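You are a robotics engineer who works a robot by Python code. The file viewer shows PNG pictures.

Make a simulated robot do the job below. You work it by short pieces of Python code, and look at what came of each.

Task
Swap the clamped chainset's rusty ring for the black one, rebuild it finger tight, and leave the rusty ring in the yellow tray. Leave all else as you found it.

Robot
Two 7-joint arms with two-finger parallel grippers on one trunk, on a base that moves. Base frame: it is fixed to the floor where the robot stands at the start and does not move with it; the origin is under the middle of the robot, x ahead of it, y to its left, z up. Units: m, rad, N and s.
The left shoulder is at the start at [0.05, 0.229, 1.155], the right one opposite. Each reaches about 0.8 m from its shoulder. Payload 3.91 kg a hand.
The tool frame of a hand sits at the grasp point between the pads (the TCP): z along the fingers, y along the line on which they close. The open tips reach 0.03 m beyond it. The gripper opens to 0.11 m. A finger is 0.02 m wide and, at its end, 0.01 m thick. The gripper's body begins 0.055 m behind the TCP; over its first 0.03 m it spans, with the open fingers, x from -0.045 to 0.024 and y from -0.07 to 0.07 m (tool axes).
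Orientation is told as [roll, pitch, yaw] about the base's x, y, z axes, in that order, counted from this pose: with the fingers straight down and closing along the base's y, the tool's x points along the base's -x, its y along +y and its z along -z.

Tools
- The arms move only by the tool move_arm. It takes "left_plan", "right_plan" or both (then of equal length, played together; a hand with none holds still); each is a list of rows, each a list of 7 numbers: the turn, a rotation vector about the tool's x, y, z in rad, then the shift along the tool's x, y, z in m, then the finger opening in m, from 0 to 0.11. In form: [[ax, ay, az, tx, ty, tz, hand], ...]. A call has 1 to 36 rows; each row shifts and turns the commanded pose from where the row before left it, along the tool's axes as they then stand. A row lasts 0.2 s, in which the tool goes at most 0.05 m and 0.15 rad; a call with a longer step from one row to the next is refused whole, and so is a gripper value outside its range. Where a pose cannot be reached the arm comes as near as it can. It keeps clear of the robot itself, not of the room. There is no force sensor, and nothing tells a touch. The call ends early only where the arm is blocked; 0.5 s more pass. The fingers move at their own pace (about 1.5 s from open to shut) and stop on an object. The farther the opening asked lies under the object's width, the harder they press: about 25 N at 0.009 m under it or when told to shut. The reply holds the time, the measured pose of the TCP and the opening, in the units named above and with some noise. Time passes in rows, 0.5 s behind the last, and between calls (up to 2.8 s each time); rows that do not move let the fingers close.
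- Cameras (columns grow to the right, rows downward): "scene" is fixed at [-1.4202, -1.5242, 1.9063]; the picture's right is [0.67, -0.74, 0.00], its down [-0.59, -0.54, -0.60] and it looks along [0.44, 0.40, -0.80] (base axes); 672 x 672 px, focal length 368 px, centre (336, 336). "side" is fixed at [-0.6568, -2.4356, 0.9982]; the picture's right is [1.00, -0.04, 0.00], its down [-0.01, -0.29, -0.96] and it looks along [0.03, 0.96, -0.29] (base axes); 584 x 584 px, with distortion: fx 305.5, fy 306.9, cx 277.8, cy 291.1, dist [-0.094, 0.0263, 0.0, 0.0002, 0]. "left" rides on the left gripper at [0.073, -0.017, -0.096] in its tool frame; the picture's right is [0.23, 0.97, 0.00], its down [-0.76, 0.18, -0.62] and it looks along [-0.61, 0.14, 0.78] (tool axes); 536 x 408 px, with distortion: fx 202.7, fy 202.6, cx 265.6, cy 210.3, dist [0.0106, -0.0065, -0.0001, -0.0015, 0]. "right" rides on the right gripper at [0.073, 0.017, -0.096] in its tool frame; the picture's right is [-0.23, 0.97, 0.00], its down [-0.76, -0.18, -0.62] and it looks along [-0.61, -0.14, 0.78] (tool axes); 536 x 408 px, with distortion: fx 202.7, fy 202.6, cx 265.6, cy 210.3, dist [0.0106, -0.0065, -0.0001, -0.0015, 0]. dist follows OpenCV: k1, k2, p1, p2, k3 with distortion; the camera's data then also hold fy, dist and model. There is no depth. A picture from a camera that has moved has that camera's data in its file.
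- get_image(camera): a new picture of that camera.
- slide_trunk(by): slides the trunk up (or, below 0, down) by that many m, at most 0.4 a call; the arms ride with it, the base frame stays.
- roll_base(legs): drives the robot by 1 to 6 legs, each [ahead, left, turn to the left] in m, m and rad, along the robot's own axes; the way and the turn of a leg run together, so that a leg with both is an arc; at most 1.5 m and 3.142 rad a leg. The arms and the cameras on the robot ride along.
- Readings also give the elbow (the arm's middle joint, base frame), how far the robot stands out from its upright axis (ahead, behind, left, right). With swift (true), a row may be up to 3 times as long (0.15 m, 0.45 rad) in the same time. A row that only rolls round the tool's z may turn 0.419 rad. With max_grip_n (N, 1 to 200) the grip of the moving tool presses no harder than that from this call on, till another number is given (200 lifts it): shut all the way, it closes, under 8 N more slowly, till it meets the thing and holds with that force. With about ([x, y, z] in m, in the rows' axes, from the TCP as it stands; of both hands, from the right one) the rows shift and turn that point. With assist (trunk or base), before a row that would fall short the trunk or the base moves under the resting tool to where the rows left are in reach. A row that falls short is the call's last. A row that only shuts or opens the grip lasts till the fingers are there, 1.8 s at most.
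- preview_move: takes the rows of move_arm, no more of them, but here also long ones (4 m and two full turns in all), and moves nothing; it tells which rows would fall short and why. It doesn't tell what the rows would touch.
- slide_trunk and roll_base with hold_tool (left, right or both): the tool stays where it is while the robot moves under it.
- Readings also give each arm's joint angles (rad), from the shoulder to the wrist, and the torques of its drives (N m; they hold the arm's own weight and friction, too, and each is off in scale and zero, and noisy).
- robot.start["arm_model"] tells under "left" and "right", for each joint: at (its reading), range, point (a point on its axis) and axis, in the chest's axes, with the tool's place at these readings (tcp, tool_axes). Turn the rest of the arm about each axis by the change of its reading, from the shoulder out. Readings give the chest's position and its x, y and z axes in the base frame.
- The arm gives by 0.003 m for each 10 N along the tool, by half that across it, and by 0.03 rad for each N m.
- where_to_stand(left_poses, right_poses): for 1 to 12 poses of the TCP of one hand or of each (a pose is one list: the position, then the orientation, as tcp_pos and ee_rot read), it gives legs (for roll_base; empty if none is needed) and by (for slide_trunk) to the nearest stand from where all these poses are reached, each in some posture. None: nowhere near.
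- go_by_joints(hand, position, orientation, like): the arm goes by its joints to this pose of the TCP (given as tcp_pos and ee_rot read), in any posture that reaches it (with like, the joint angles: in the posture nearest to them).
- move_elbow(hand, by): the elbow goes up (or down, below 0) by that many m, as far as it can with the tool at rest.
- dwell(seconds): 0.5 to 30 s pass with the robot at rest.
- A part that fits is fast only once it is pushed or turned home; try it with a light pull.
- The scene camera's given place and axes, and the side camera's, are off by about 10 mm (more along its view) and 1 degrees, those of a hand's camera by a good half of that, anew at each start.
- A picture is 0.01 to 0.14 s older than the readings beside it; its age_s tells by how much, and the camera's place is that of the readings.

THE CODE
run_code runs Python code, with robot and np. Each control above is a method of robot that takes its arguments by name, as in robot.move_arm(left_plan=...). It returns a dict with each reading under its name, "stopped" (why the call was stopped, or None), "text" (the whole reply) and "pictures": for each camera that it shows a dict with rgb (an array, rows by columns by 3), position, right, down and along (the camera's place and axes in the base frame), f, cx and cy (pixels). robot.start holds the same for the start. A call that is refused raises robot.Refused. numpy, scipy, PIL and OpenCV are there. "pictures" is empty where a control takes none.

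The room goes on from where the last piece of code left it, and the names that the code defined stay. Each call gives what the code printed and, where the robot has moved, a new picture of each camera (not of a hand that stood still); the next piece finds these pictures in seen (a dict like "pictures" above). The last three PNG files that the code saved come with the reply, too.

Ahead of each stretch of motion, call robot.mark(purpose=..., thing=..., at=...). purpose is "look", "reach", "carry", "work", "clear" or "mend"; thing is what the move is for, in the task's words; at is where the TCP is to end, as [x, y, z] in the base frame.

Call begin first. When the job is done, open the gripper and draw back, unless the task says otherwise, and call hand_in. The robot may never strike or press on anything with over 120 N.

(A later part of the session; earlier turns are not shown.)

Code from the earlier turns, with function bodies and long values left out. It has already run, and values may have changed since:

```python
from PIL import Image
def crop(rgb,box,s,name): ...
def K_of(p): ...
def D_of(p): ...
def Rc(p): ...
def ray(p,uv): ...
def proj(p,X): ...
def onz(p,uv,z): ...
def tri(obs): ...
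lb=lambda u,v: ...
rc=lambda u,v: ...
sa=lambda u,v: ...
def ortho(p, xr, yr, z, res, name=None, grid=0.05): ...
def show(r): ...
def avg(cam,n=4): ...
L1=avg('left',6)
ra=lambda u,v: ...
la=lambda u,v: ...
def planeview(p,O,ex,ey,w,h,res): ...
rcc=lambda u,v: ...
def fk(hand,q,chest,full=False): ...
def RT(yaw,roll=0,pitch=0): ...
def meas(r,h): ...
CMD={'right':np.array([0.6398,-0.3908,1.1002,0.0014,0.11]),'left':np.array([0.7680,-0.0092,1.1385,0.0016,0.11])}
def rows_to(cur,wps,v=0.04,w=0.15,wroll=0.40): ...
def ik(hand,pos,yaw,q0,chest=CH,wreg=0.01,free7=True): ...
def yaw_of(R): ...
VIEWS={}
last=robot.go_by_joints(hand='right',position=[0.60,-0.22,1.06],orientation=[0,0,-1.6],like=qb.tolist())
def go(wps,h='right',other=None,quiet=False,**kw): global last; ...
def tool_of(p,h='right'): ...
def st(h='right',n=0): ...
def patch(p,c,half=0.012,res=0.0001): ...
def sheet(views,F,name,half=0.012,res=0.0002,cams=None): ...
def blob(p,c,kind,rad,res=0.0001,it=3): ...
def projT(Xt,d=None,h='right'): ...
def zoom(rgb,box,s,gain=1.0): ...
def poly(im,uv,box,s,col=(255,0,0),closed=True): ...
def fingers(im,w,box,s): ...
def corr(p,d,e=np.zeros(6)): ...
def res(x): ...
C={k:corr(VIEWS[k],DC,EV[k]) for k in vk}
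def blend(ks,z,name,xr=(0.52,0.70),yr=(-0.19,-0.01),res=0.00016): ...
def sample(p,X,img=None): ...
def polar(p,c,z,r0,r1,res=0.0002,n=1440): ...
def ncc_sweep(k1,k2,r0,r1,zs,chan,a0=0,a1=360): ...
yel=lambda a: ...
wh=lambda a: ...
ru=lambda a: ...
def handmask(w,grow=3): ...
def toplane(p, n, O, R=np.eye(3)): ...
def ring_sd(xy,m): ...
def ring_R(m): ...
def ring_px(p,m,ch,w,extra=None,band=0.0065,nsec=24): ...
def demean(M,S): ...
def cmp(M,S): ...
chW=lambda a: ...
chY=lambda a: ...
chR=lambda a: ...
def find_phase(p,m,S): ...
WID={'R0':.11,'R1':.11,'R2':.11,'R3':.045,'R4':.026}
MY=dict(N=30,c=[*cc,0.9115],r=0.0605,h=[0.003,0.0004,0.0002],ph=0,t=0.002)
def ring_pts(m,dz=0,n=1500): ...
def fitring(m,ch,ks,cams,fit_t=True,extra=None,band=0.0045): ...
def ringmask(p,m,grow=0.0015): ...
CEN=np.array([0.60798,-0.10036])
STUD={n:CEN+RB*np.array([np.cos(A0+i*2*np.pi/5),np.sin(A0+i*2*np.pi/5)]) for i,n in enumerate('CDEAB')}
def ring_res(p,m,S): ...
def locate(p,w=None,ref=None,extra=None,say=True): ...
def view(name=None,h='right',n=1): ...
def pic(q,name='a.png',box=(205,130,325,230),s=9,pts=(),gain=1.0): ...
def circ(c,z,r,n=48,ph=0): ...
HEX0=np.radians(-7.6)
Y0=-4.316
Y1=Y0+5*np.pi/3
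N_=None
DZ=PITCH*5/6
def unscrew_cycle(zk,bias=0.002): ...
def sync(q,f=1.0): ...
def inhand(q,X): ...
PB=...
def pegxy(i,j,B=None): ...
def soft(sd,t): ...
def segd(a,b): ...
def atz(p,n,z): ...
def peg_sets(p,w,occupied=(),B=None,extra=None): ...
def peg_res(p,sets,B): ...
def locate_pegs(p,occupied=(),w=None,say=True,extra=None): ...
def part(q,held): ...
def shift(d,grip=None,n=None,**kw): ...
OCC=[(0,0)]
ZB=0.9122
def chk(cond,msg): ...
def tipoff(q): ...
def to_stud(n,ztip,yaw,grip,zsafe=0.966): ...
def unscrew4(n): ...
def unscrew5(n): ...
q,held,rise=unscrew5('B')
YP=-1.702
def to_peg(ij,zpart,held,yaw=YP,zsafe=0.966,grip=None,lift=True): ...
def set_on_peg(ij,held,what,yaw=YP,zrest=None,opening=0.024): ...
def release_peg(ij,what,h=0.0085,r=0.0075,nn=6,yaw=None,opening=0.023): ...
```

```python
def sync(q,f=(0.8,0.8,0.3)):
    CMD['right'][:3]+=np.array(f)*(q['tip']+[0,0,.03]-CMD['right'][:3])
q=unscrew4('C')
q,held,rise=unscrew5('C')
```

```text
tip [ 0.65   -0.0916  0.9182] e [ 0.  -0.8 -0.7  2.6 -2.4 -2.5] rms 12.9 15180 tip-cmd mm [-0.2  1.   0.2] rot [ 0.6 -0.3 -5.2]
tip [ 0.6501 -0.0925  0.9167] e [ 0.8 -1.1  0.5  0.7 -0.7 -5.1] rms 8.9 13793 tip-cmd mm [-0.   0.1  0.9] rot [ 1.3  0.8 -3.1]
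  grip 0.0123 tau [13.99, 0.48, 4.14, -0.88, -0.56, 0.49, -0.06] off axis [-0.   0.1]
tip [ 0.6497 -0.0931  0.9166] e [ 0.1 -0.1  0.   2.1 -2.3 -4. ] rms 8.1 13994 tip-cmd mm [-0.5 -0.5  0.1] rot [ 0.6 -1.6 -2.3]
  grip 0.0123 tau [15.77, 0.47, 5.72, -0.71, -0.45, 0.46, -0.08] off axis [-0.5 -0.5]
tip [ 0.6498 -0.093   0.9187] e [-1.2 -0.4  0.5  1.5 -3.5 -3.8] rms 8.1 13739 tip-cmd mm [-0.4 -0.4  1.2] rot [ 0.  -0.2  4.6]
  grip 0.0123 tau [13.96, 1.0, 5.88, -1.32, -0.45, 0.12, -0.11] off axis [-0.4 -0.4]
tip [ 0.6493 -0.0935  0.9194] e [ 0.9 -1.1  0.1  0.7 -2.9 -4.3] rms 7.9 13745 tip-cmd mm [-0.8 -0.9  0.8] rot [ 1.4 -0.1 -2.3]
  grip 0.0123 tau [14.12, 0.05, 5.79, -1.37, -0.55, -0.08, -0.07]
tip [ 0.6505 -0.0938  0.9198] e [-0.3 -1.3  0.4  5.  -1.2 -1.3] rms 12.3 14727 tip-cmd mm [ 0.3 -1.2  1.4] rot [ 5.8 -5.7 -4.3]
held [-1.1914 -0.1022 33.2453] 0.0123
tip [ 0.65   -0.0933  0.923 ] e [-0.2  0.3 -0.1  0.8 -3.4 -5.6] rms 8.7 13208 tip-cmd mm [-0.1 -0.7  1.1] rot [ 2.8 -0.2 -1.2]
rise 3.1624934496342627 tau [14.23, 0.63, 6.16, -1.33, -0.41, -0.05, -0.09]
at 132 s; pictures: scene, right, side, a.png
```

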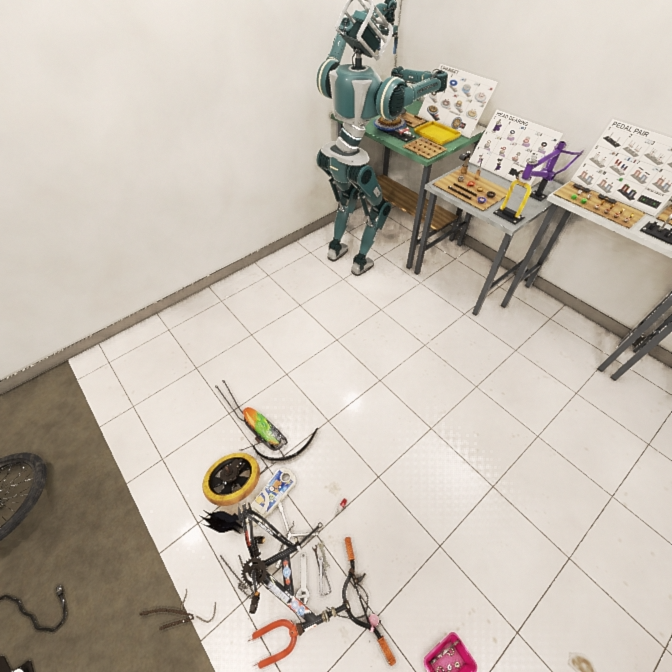

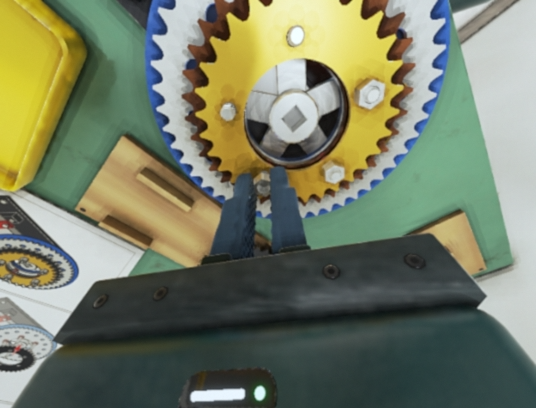

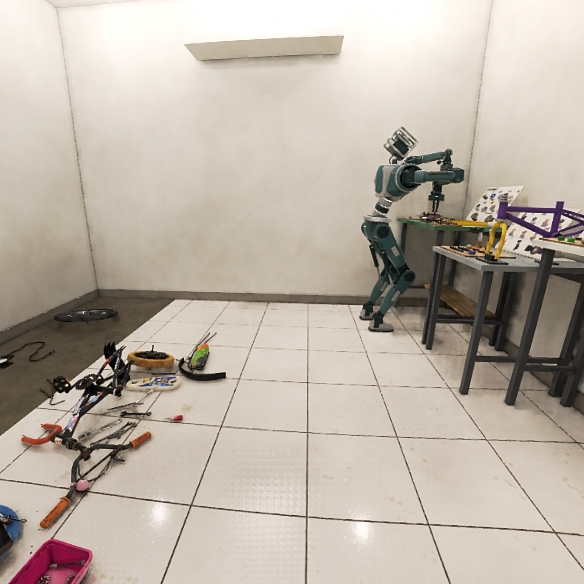

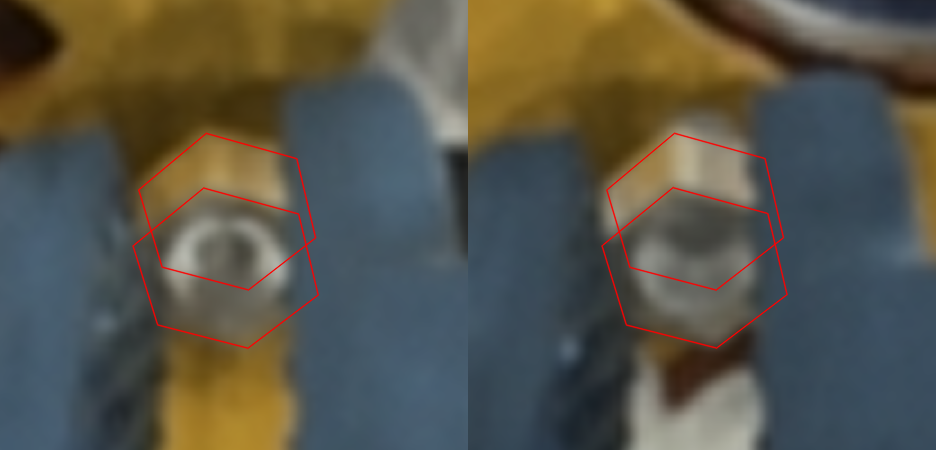

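```python
q,d=set_on_peg((0,2),held,'third nut')
chk(np.hypot(*d[:2])<0.0012 and d[2]>-0.002,'not down')
q=release_peg((0,2),'third nut')
```

```text
tip [ 0.6005 -0.4153  0.8759] e [ 0.2  1.3  0.4  0.3 -0.2 -1. ] rms 8.5 16 tip-cmd mm [-0.2  0.5  2.7] rot [ 3.8  1.8 -2.3]
  part-peg [-0.2367  0.5099  8.9725]
tip [ 0.6012 -0.4162  0.8687] e [ 0.7 -0.3 -0.2 -2.   1.6  0.1] rms 9.2 16 tip-cmd mm [ 0.3 -0.   4.6] rot [ 3.8  0.9 -1.4]
  part-peg [ 0.4929 -0.4049  1.7348] [6.09, -0.64, 3.91, 0.56, 0.0, -0.22, -0.01]
tip [ 0.6004 -0.4166  0.886 ] e [-0.3 -0.7  0.3  0.3  1.9 -0.4] rms 8.2 17 tip-cmd mm [-0.5 -0.5  3. ] rot [ 3.9 -0.6 -1.3]
at 139 s; pictures: scene, right, side, b.png, c.png
```

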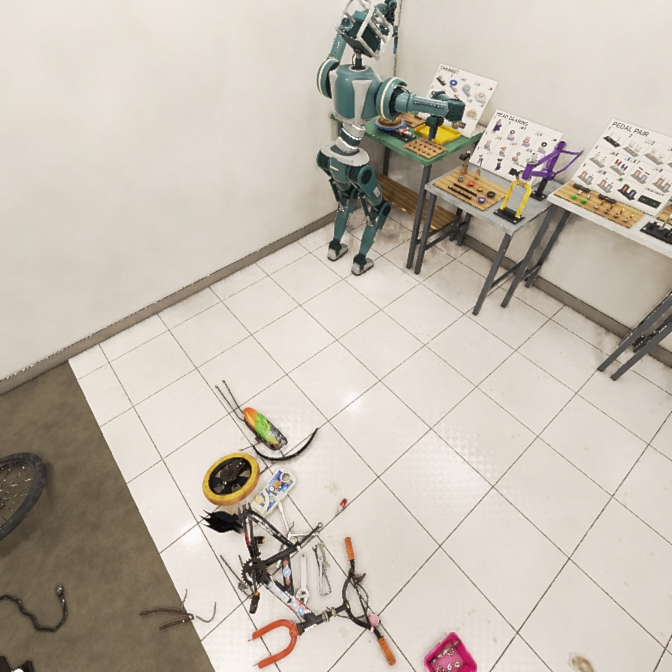

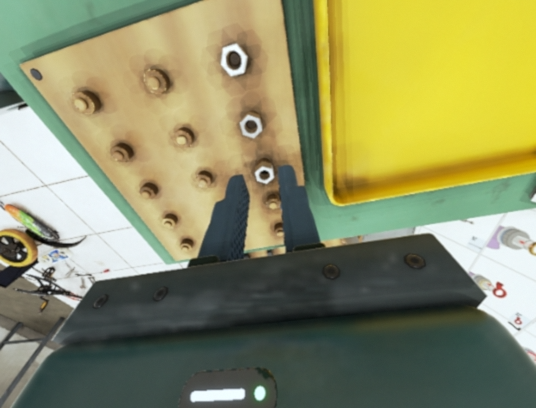

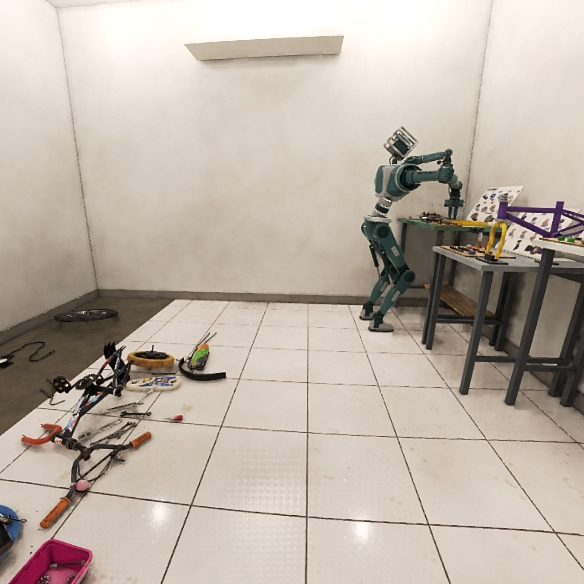

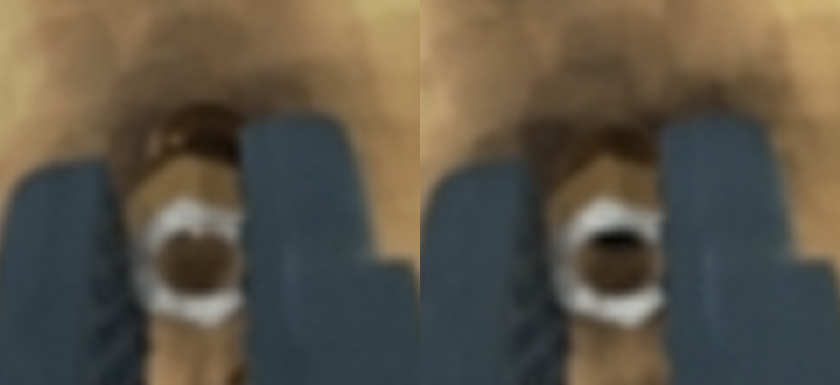

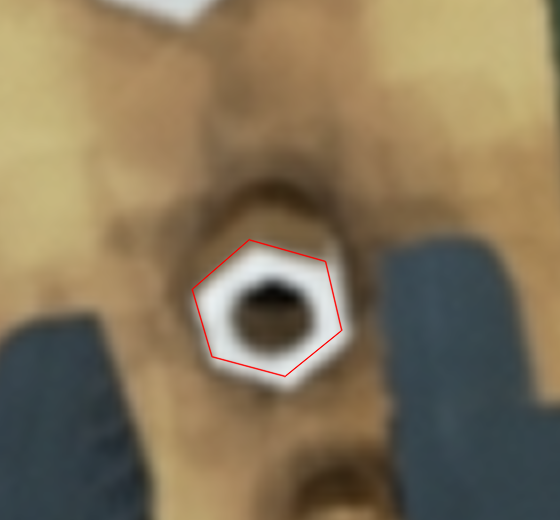

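```python
sync(q,(0.3,0.3,0.7))
q=unscrew4('D')
q,held,rise=unscrew5('D')
```

```text
tip [ 0.614  -0.0583  0.9165] e [ 0.7 -1.2  0.3  5.2  0.3 -0.9] rms 8.6 13506 tip-cmd mm [ 0.4 -0.5 -1.5] rot [ 3.7 -6.4 -4.2]
tip [ 0.6137 -0.0577  0.916 ] e [-0.6 -0.3 -0.4 -0.4 -1.6 -1.7] rms 8.7 15288 tip-cmd mm [-0.   0.2  0.2] rot [-5.8 -1.7  3.6]
  grip 0.0125 tau [12.22, -0.39, 5.28, -1.37, -0.34, -0.24, -0.1] off axis [-0.   0.2]
tip [ 0.6137 -0.0577  0.9159] e [-0.6 -0.3 -0.4 -0.4 -1.3 -2.3] rms 9.4 15301 tip-cmd mm [ 0.   0.2 -0.6] rot [-4.3 -2.3  0.8]
  grip 0.0125 tau [12.81, 0.41, 5.39, -0.77, -0.11, 0.1, -0.1] off axis [0.  0.2]
tip [ 0.6136 -0.0578  0.9175] e [ 1.3 -0.6 -0.3  0.5 -0.4 -2.7] rms 9.3 15122 tip-cmd mm [-0.1  0.  -0. ] rot [-1.8  0.4  3.8]
  grip 0.0125 tau [13.58, 0.62, 5.76, -1.56, -0.56, 0.17, -0.13] off axis [-0.1  0. ]
tip [ 0.6135 -0.0579  0.9183] e [ 0.1 -0.5 -0.9  0.8 -0.2 -3.7] rms 8.9 15022 tip-cmd mm [-0.2 -0.1 -0.2] rot [-4.3  1.7  2.2]
  grip 0.0125 tau [15.0, 1.34, 6.29, -1.1, -0.71, 0.17, -0.11]
tip [ 0.6135 -0.0578  0.9191] e [ 0.7 -0.7  1.1  3.  -0.1  0.2] rms 8.4 13054 tip-cmd mm [-0.1  0.   0.7] rot [ 2.4  3.9 -6.2]
held [ 0.0722 -0.1063 32.5223] 0.0126
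tip [ 0.6144 -0.0578  0.922 ] e [ 0.   0.5 -0.3  0.1 -0.2 -2.3] rms 9.6 14444 tip-cmd mm [ 0.7 -0.   0.1] rot [ 0.9 -0.1 -0.2]
rise 2.9540826112711693 tau [14.0, 1.04, 6.07, -1.11, -0.65, 0.08, -0.08]
at 175 s; pictures: scene, right, side, a.png
```

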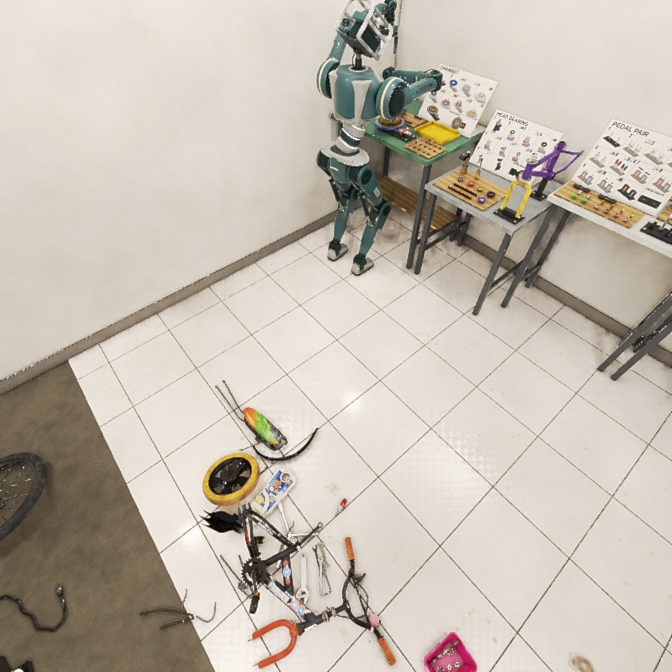

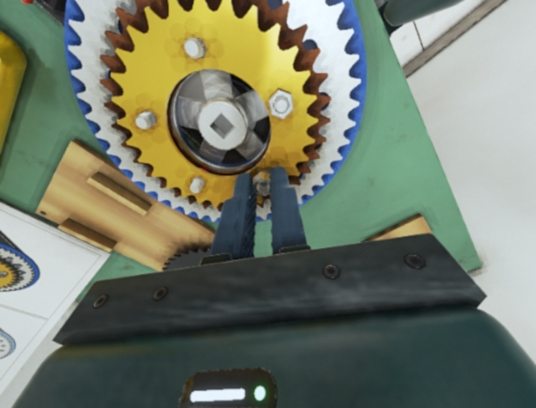

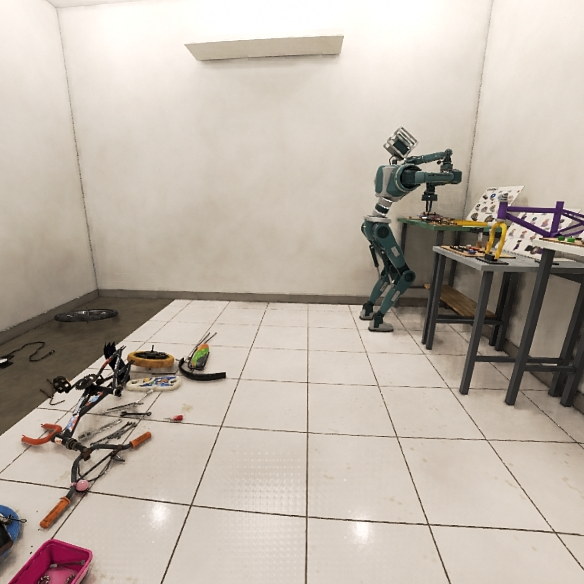

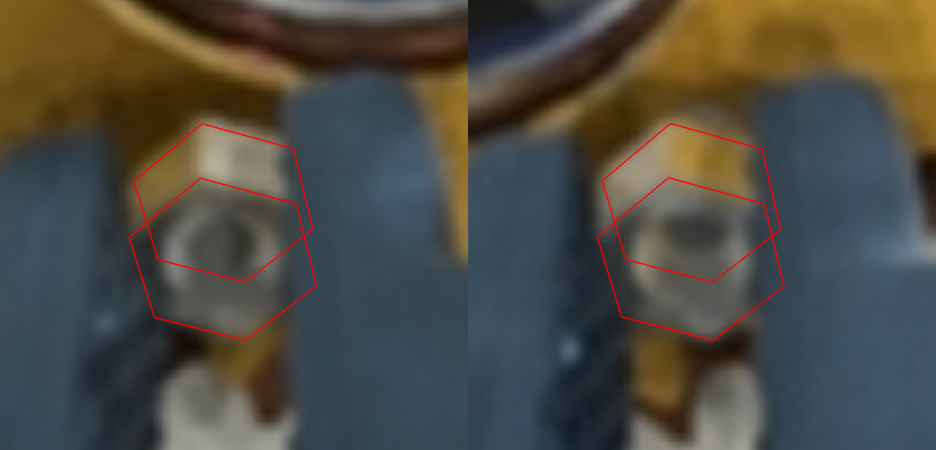

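```python
ZPN=PB['zp']+0.0009
q,d=set_on_peg((0,3),held,'fourth nut',zrest=ZPN)
chk(np.hypot(*d[:2])<0.0012 and d[2]>-0.0013,'not down')
q=release_peg((0,3),'fourth nut')
```

```text
tip [ 0.5959 -0.4517  0.8743] e [ 0.9 -0.3  0.6 -1.5 -0.5  2.1] rms 9.1 17 tip-cmd mm [0.  1.1 1.8] rot [ 0.8  1.3 -0.1]
  part-peg [0.0272 1.1052 7.1658]
tip [ 0.5955 -0.4521  0.8678] e [ 0.3 -0.4  1.  -0.6  3.6  1.1] rms 10.0 17 tip-cmd mm [-0.3  1.5  2.6] rot [3.  0.3 1.3]
  part-peg [-0.3582  0.6702  0.6286] [5.66, 0.53, 3.95, 0.4, 0.13, 0.04, -0.02]
tip [ 0.5946 -0.4524  0.885 ] e [-0.6 -0.   1.6 -0.4  2.2  3.2] rms 10.1 18 tip-cmd mm [-1.2  1.3  2. ] rot [ 1.5 -0.8  0.6]
at 181 s; pictures: scene, right, side, b.png, c.png
```

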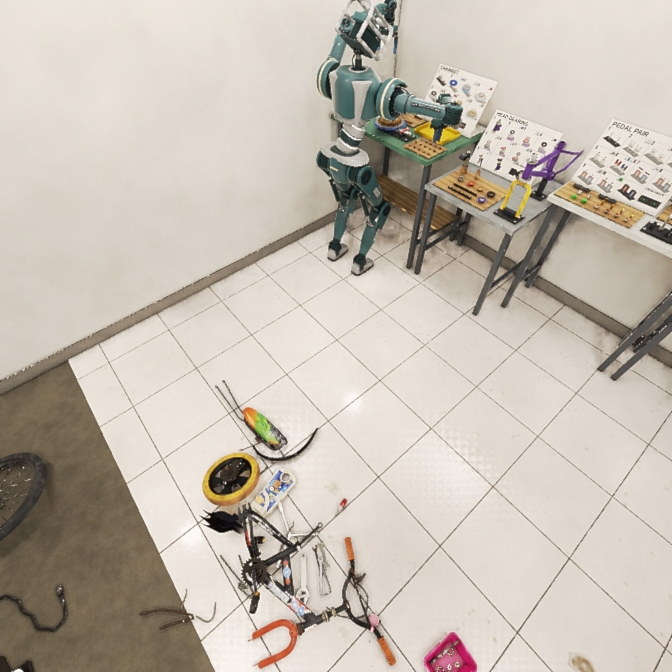

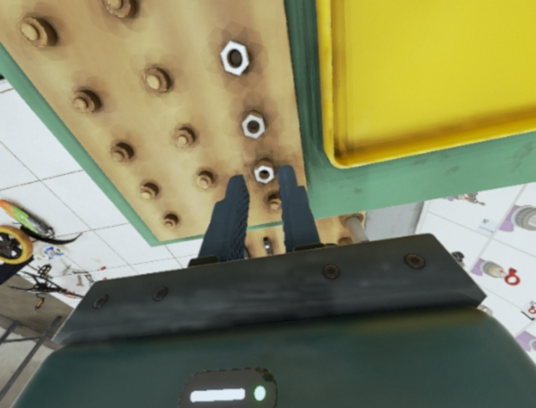

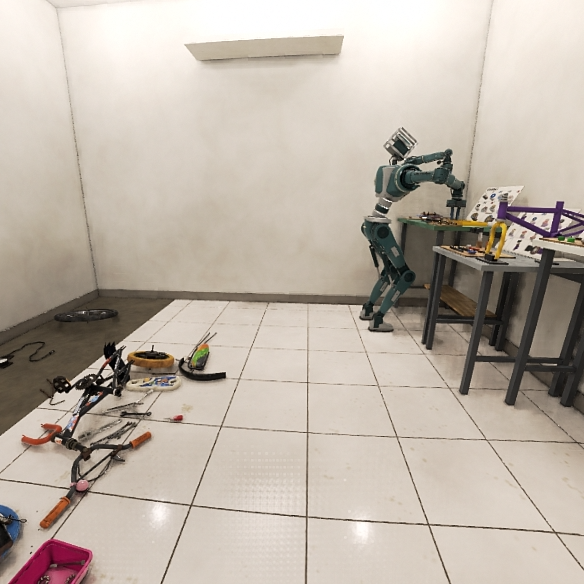

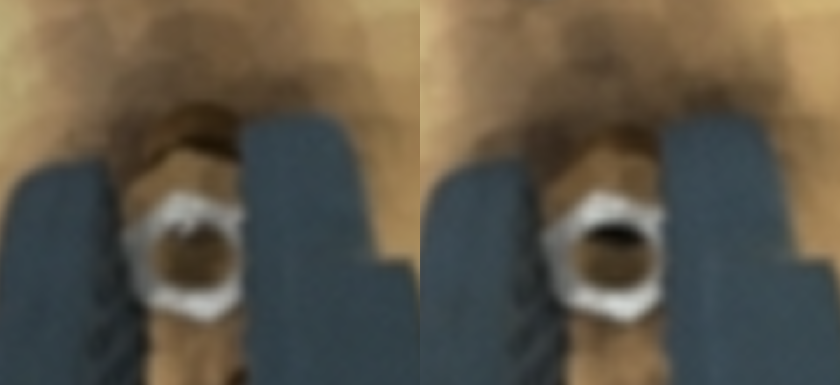

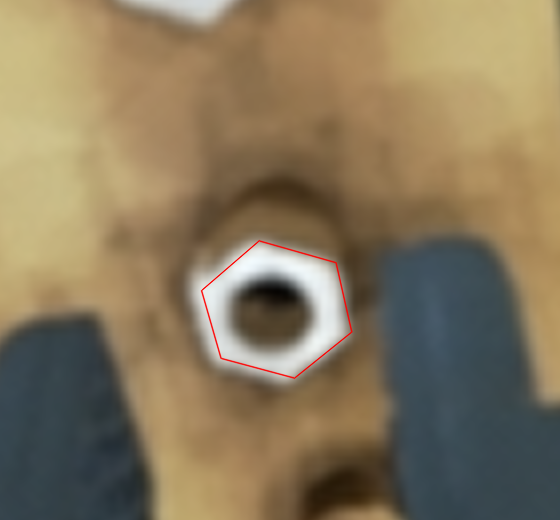

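```python
q=unscrew4('E')
q,held,rise=unscrew5('E')
```

```text
tip [ 0.5704 -0.0809  0.9174] e [ 0.5 -1.8 -0.2  1.2  0.1 -0.4] rms 8.7 15532 tip-cmd mm [ 1.1  0.9 -0.6] rot [ 1.6 -5.4 -2.2]
tip [ 0.5692 -0.0817  0.9163] e [ 0.2 -0.  -1.1  1.1 -2.5 -1.3] rms 10.3 11610 tip-cmd mm [-0.1  0.1  0.5] rot [ 2.2  0.6 -4. ]
  grip 0.0123 tau [11.24, -0.4, 4.86, -0.51, -0.04, 0.01, -0.12] off axis [-0.1  0.1]
tip [ 0.5692 -0.0818  0.9169] e [-0.1 -0.2 -0.   3.3 -3.2 -2.6] rms 10.0 11563 tip-cmd mm [-0.1  0.1  0.4] rot [ 0.5  0.1 -4.3]
  grip 0.0123 tau [11.88, -0.51, 5.45, -0.34, -0.1, -0.1, -0.09] off axis [-0.1  0.1]
tip [ 0.5694 -0.0815  0.9186] e [ 0.7 -0.9 -0.6  1.7 -1.  -2.9] rms 10.2 11495 tip-cmd mm [0.2 0.4 1.1] rot [ 1.2 -2.6  1.4]
  grip 0.0123 tau [11.46, -0.53, 5.25, 0.1, 0.56, 0.34, -0.1] off axis [0.2 0.4]
tip [ 0.5695 -0.0814  0.9201] e [-0.  -1.  -1.9  2.4 -0.1 -0.7] rms 10.7 11381 tip-cmd mm [0.2 0.5 1.6] rot [ 4.4 -4.   1.6]
  grip 0.0123 tau [11.41, -0.43, 4.98, 0.2, 0.49, 0.23, -0.07]
tip [ 0.569  -0.0815  0.9198] e [ 0.1 -0.9 -0.4  2.3 -2.5 -1.5] rms 8.6 15025 tip-cmd mm [-0.3  0.3  1.4] rot [ 2.5 -2.  -7.7]
held [ 0.4047 -0.1647 33.2395] 0.0123
tip [ 0.5691 -0.0813  0.9235] e [ 1.1 -0.   0.1  2.  -2.8 -3.5] rms 10.4 10974 tip-cmd mm [-0.2  0.6  1.6] rot [ 3.9 -3.3 -0.5]
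rise 3.6809401628329352 tau [12.3, 0.42, 5.58, -0.34, 0.13, 0.06, -0.08]
at 217 s; pictures: scene, right, side, a.png
```

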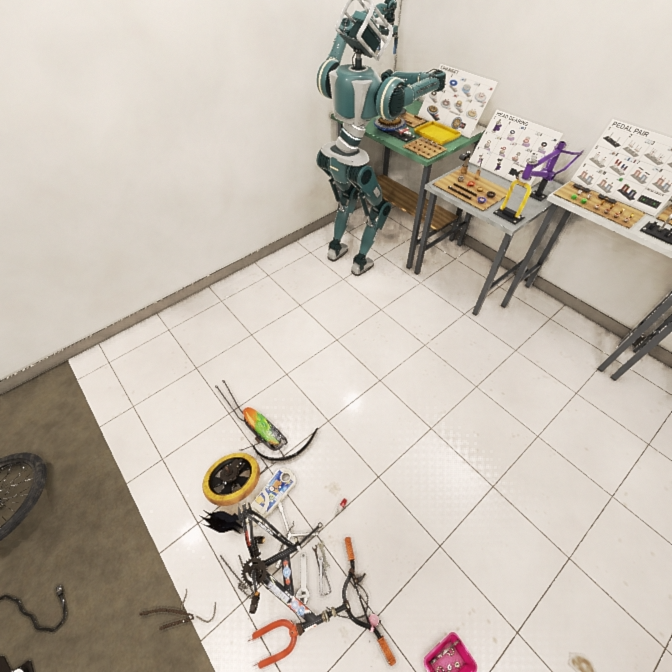

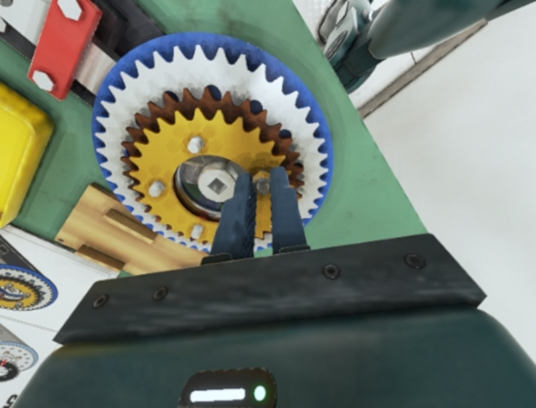

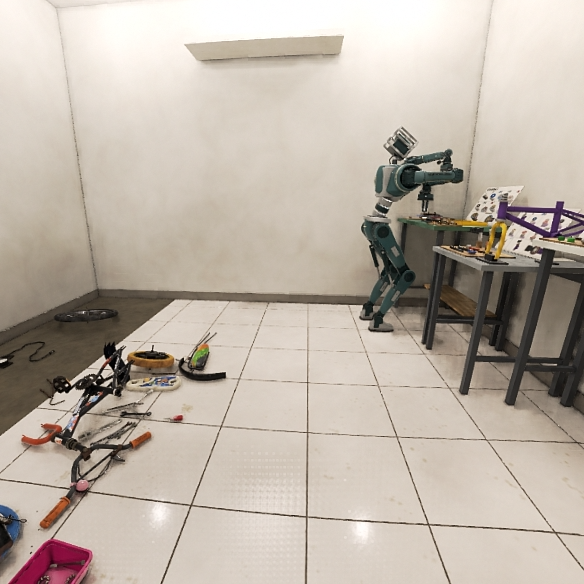

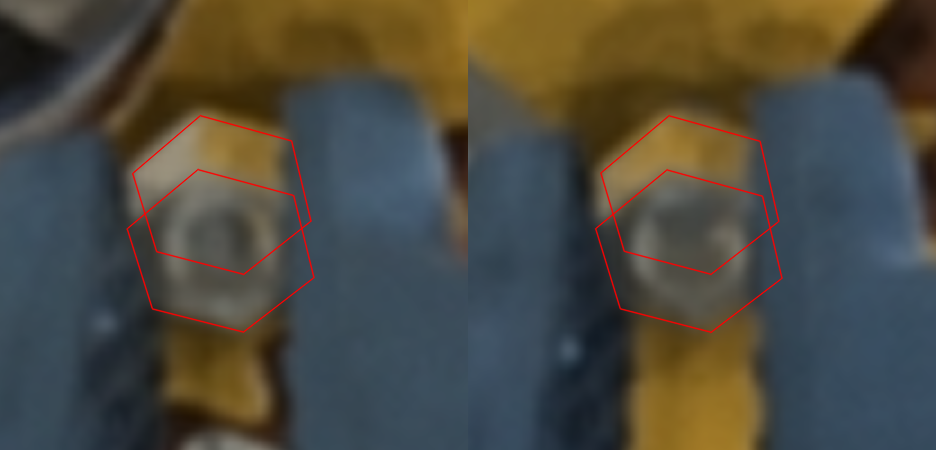

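```python
CMD['right'][2]+=0.001
q,d=set_on_peg((0,4),held,'fifth nut',zrest=ZPN)
chk(np.hypot(*d[:2])<0.0012 and d[2]>-0.0013,'not down')
q=release_peg((0,4),'fifth nut')
```

```text
tip [ 0.59   -0.4885  0.8734] e [ 0.1 -0.1  0.1  0.8  1.4  1. ] rms 9.6 16 tip-cmd mm [-1.1  0.4  0.2] rot [-3.3 -0.   1.8]
  part-peg [-1.0692  0.3606  5.5339]
tip [ 0.5915 -0.4887  0.8686] e [-0.6  0.1  1.4  0.2  1.2  1.5] rms 10.4 16 tip-cmd mm [-0.5  0.4  1.1] rot [-2.  -0.2  2.7]
  part-peg [0.38   0.1305 0.7456] [5.23, 0.87, 4.51, 0.68, -0.05, -0.09, -0.04]
tip [ 0.5905 -0.4892  0.8844] e [ 0.5  0.7  0.9 -2.  -0.1  3. ] rms 9.3 16 tip-cmd mm [-1.5 -0.   1.4] rot [-3.6 -3.5  3.4]
at 224 s; pictures: scene, right, side, b.png, c.png
```

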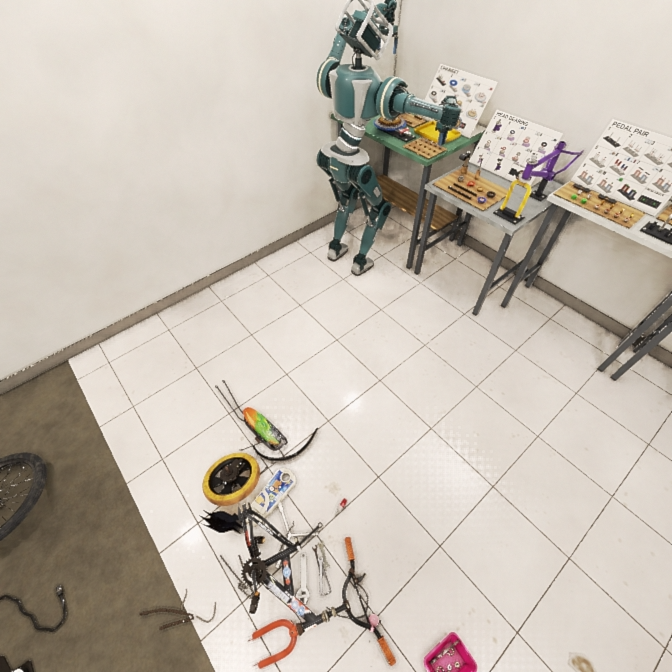

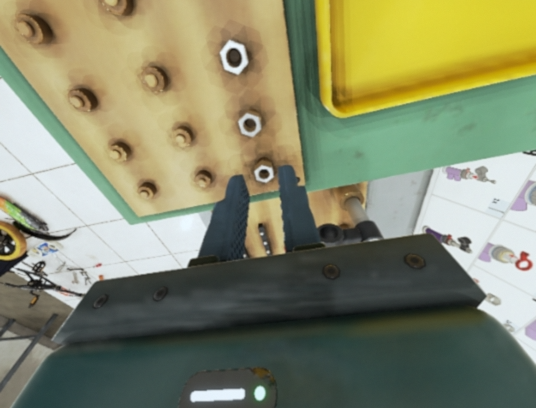

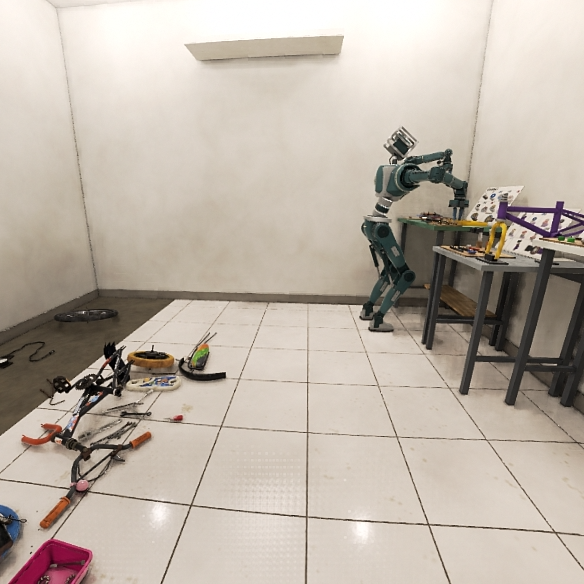

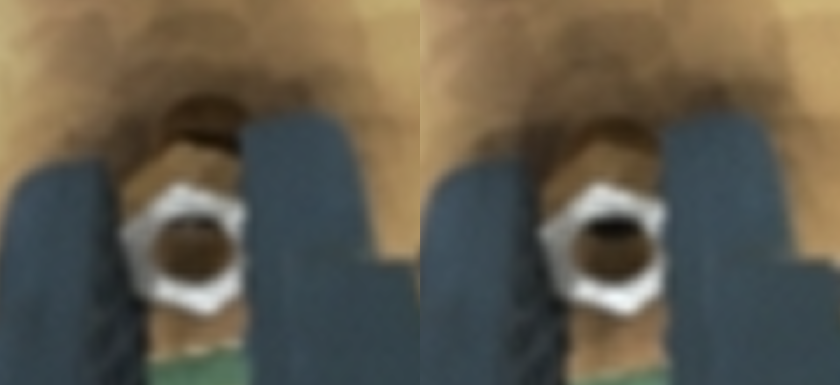

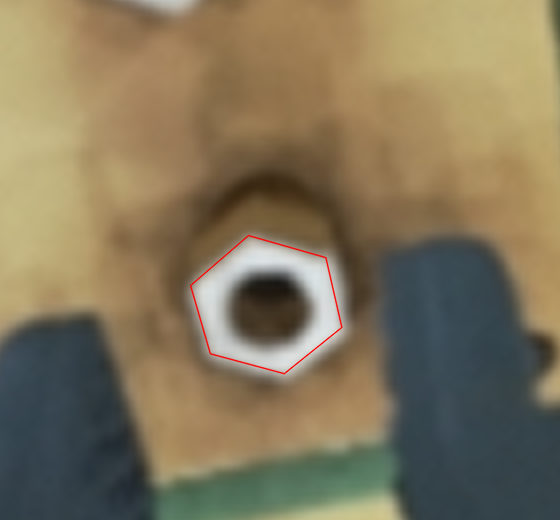

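```python
print({k:(np.round(v['cmd'],3).tolist()) for k,v in VIEWS.items() if 'cmd' in v and k[0]=='v' and v['cmd'][2]>0.93 and int(k[1:])%3==0})
for k,v in VIEWS.items():
    if 'cmd' in v and np.hypot(*(v['cmd'][:2]-STUD['C']))<0.005: print(k,v['cmd'])
kC=[k for k,v in VIEWS.items() if 'cmd' in v and np.hypot(*(v['cmd'][:2]-STUD['C']))<0.005]
C['Ca']=locate(VIEWS[kC[0]]);C['Cb']=locate(VIEWS[kC[-1]]);WID['Ca']=0.023;WID['Cb']=0.0123
ims=[ortho(C[k],(0.70,0.92),(-0.29,0.10),0.869,0.0006,None,0.02) for k in('R1','R2','R4','Ca','Cb')]+[ortho(L1,(0.70,0.92),(-0.29,0.10),0.867,0.0006,None,0.02)]
Image.fromarray(np.vstack([np.hstack(ims[i:i+2]) for i in(0,2,4)])).save('a.png')
ortho(C['Cb'],(0.535,0.685),(-0.175,-0.025),0.912,0.00015,'b.png',0.02);
ortho(C['R1'],(0.62,0.88),(-0.52,-0.22),0.872,0.0003,'c.png',0.02);
```

```text
{'v9': [0.577, -0.132, 0.948, -2.222, 0.0], 'v12': [0.577, -0.131, 0.95, 0.92, 0.0], 'v15': [0.577, -0.131, 0.953, 0.92, 0.0], 'v18': [0.578, -0.131, 0.953, -4.316, 0.0], 'v24': [0.628, -0.138, 0.946, 0.92, 0.0], 'v27': [0.628, -0.138, 0.949, 0.92, 0.0], 'v33': [0.65, -0.093, 0.948, -4.316, 0.023], 'v36': [0.65, -0.093, 0.948, 0.92, 0.0], 'v39': [0.65, -0.093, 0.952, 0.92, 0.0], 'v45': [0.614, -0.058, 0.946, 0.92, 0.0], 'v48': [0.614, -0.058, 0.948, -4.316, 0.0], 'v54': [0.569, -0.082, 0.946, 0.92, 0.0], 'v57': [0.569, -0.082, 0.949, 0.92, 0.0]}
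v33 [ 0.6502 -0.0926  0.948  -4.316   0.023 ]
v34 [ 0.6502 -0.0926  0.9457  0.92    0.    ]
v35 [ 0.6502 -0.0926  0.9465  0.92    0.    ]
v36 [ 0.6502 -0.0926  0.9475  0.92    0.    ]
v37 [ 0.6502 -0.0926  0.9486  0.92    0.    ]
v38 [ 0.6502 -0.0926  0.9484 -4.316   0.    ]
v39 [ 0.6502 -0.0926  0.9519  0.92    0.    ]
tip [ 0.65   -0.0916  0.9182] e [ 0.  -0.8 -0.7  2.6 -2.4 -2.5] rms 12.9 15180 tip-cmd mm [-0.2  1.   0.2] rot [ 0.6 -0.3 -5.2]
tip [ 0.65   -0.0933  0.923 ] e [-0.2  0.3 -0.1  0.8 -3.4 -5.6] rms 8.7 13208 tip-cmd mm [-0.1 -0.7  1.1] rot [ 2.8 -0.2 -1.2]
at 224 s; pictures: a.png, b.png, c.png
```

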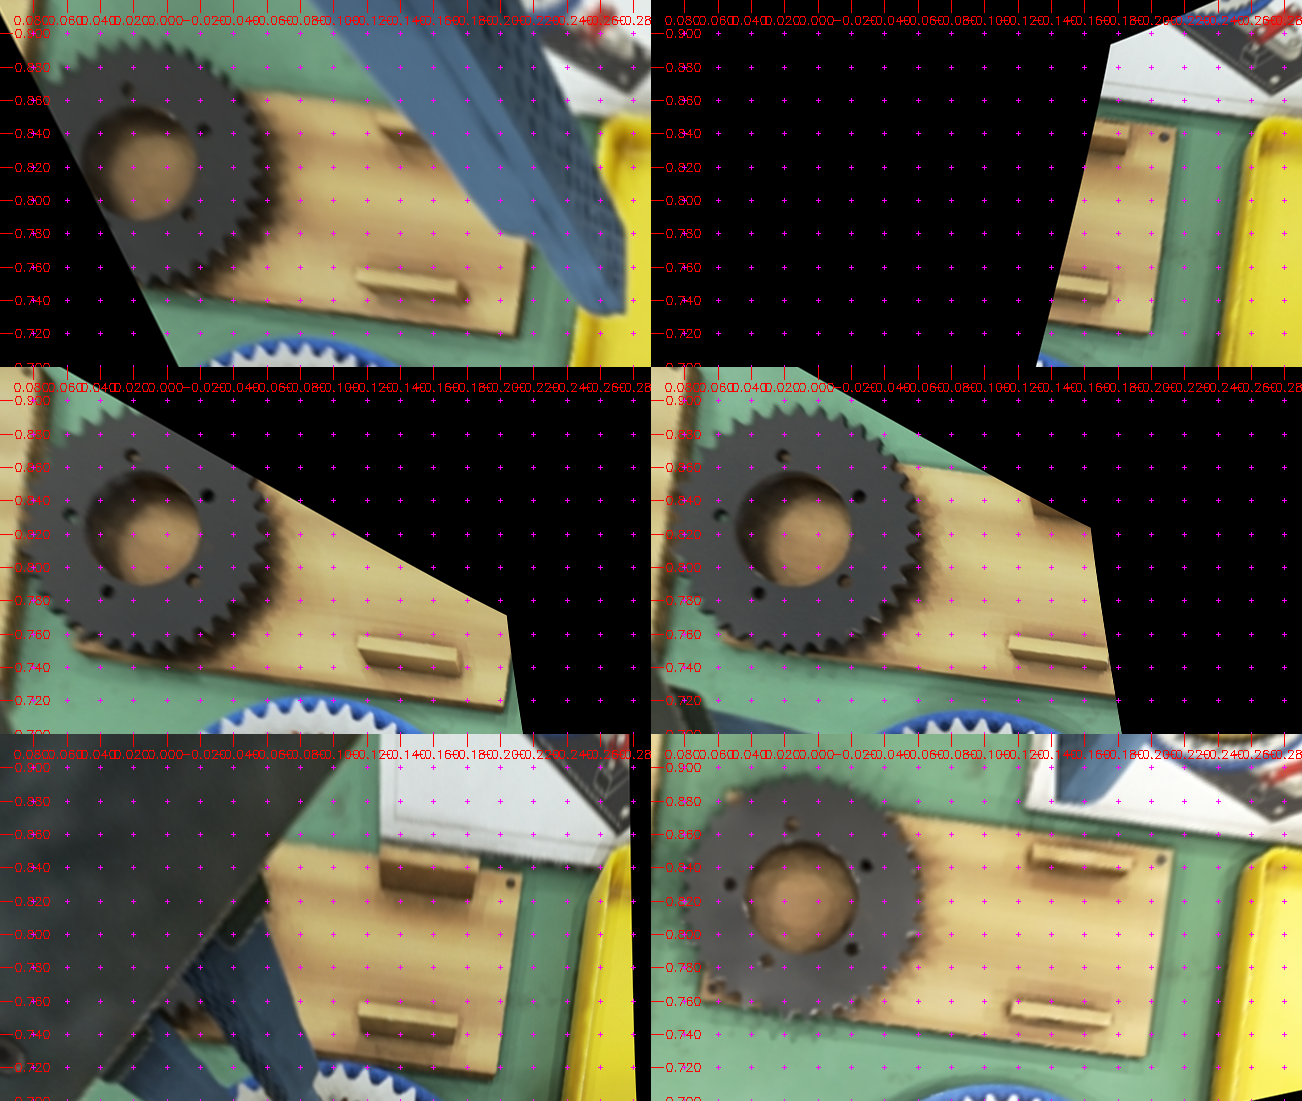

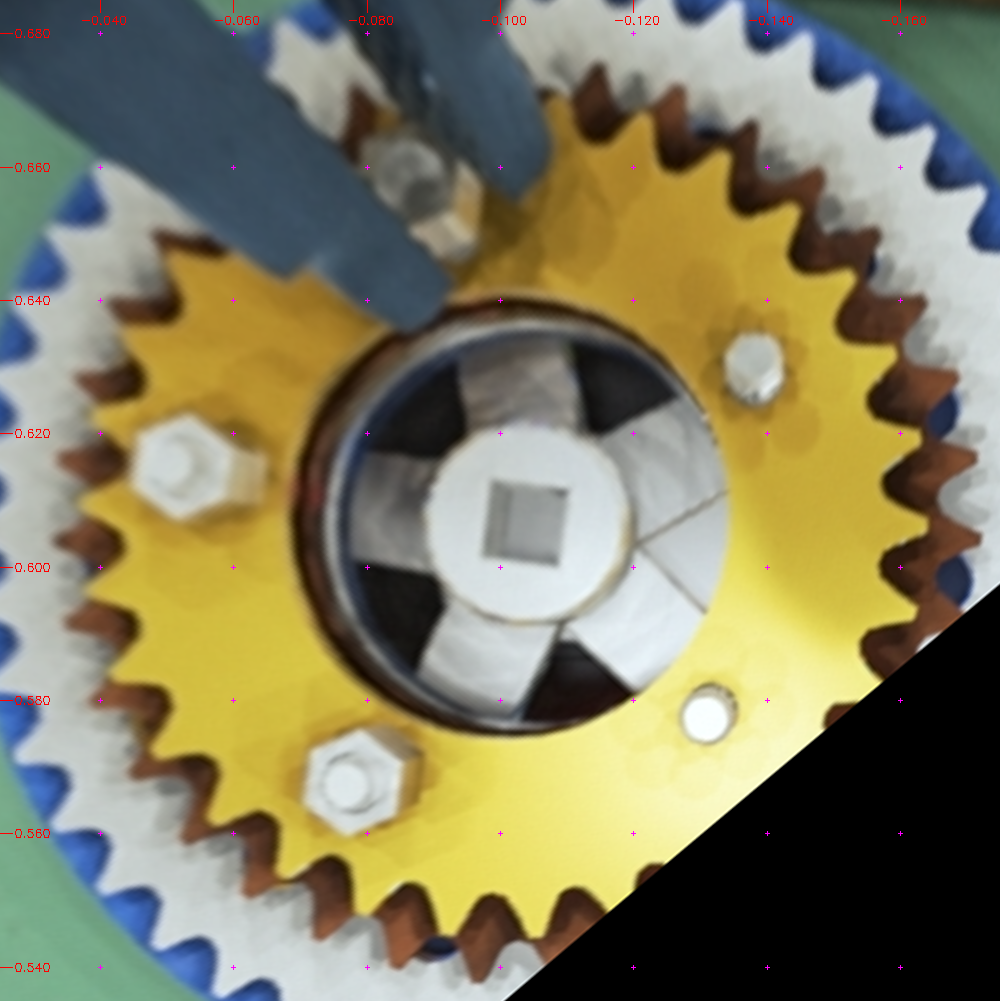

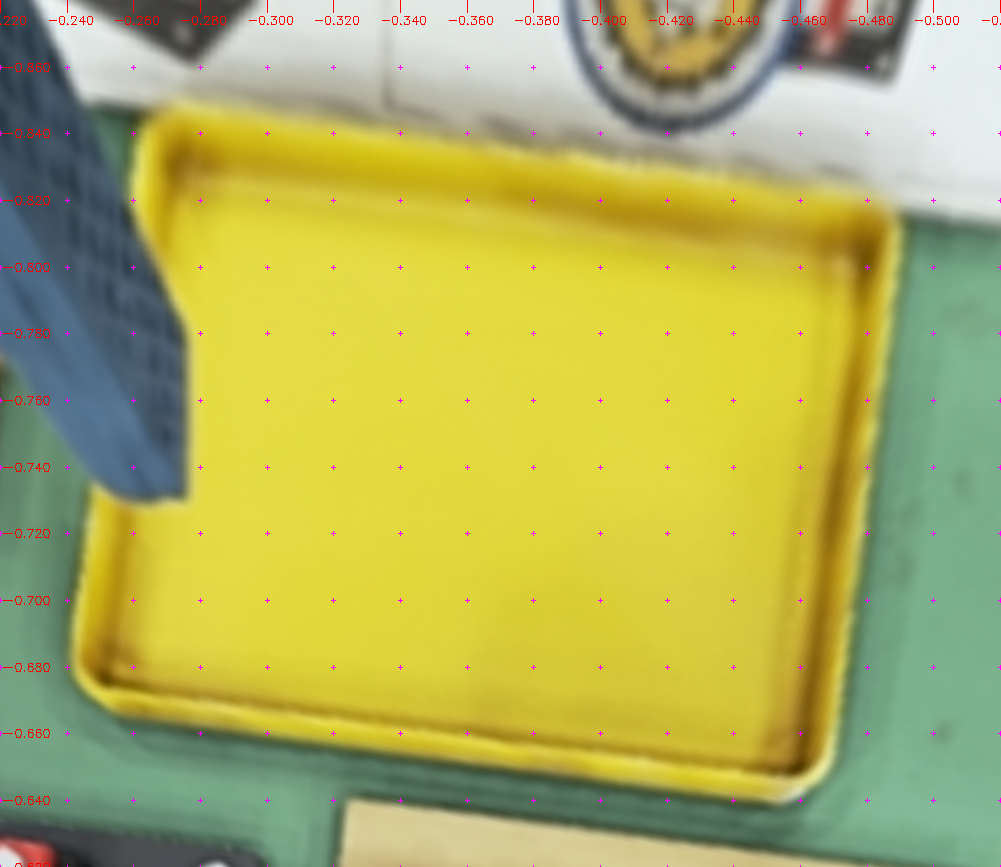

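```python
YR=np.radians(-7.6);GD=np.array([np.cos(YR-np.pi/2),np.sin(YR-np.pi/2)])
STUD['Y']=CEN+0.0474*GD
robot.mark(purpose='reach',thing='yellow ring',at=[*STUD['Y'],0.937])
to_stud('Y',0.9125,YR,0.042)
q=locate(view(n=2));st()
def fing(q,w):
    return [q['tcp']+np.array([[.01,sg*w/2,.03],[-.01,sg*w/2,.03],[-.01,sg*(w/2+.01),.03],[.01,sg*(w/2+.01),.03]])@q['Rt'].T for sg in(-1,1)]
pic(q,'a.png',box=(190,100,420,260),s=5,pts=[circ(CEN,0.912,0.033),ring_pts(MY)]+[circ(STUD[n],0.9228,0.003) for n in 'ABCDE']);
print(q['tip'][:2]-STUD['Y'])
```

```text
tip [ 0.6017 -0.1468  0.9132] e [-0.1  0.9 -0.6 -1.7 -2.  -0.2] rms 9.8 15587 tip-cmd mm [-0.   0.6  0.7] rot [-2.6  2.1 -2.5]
t 227.3 rows 0 cmd [ 0.6017 -0.1473  0.9425 -0.1326  0.042 ] grip 0.0424 tcp [0.6011, -0.147, 0.9442] [0.001, 0.005, -0.134] 
   q [1.613, 0.452, -1.684, 2.073, -1.58, 1.47, -1.386] tau [12.18, -0.09, 5.23, -0.29, 0.03, 0.02, -0.07]
[-0.      0.0006]
at 227 s; pictures: scene, right, side, a.png
```

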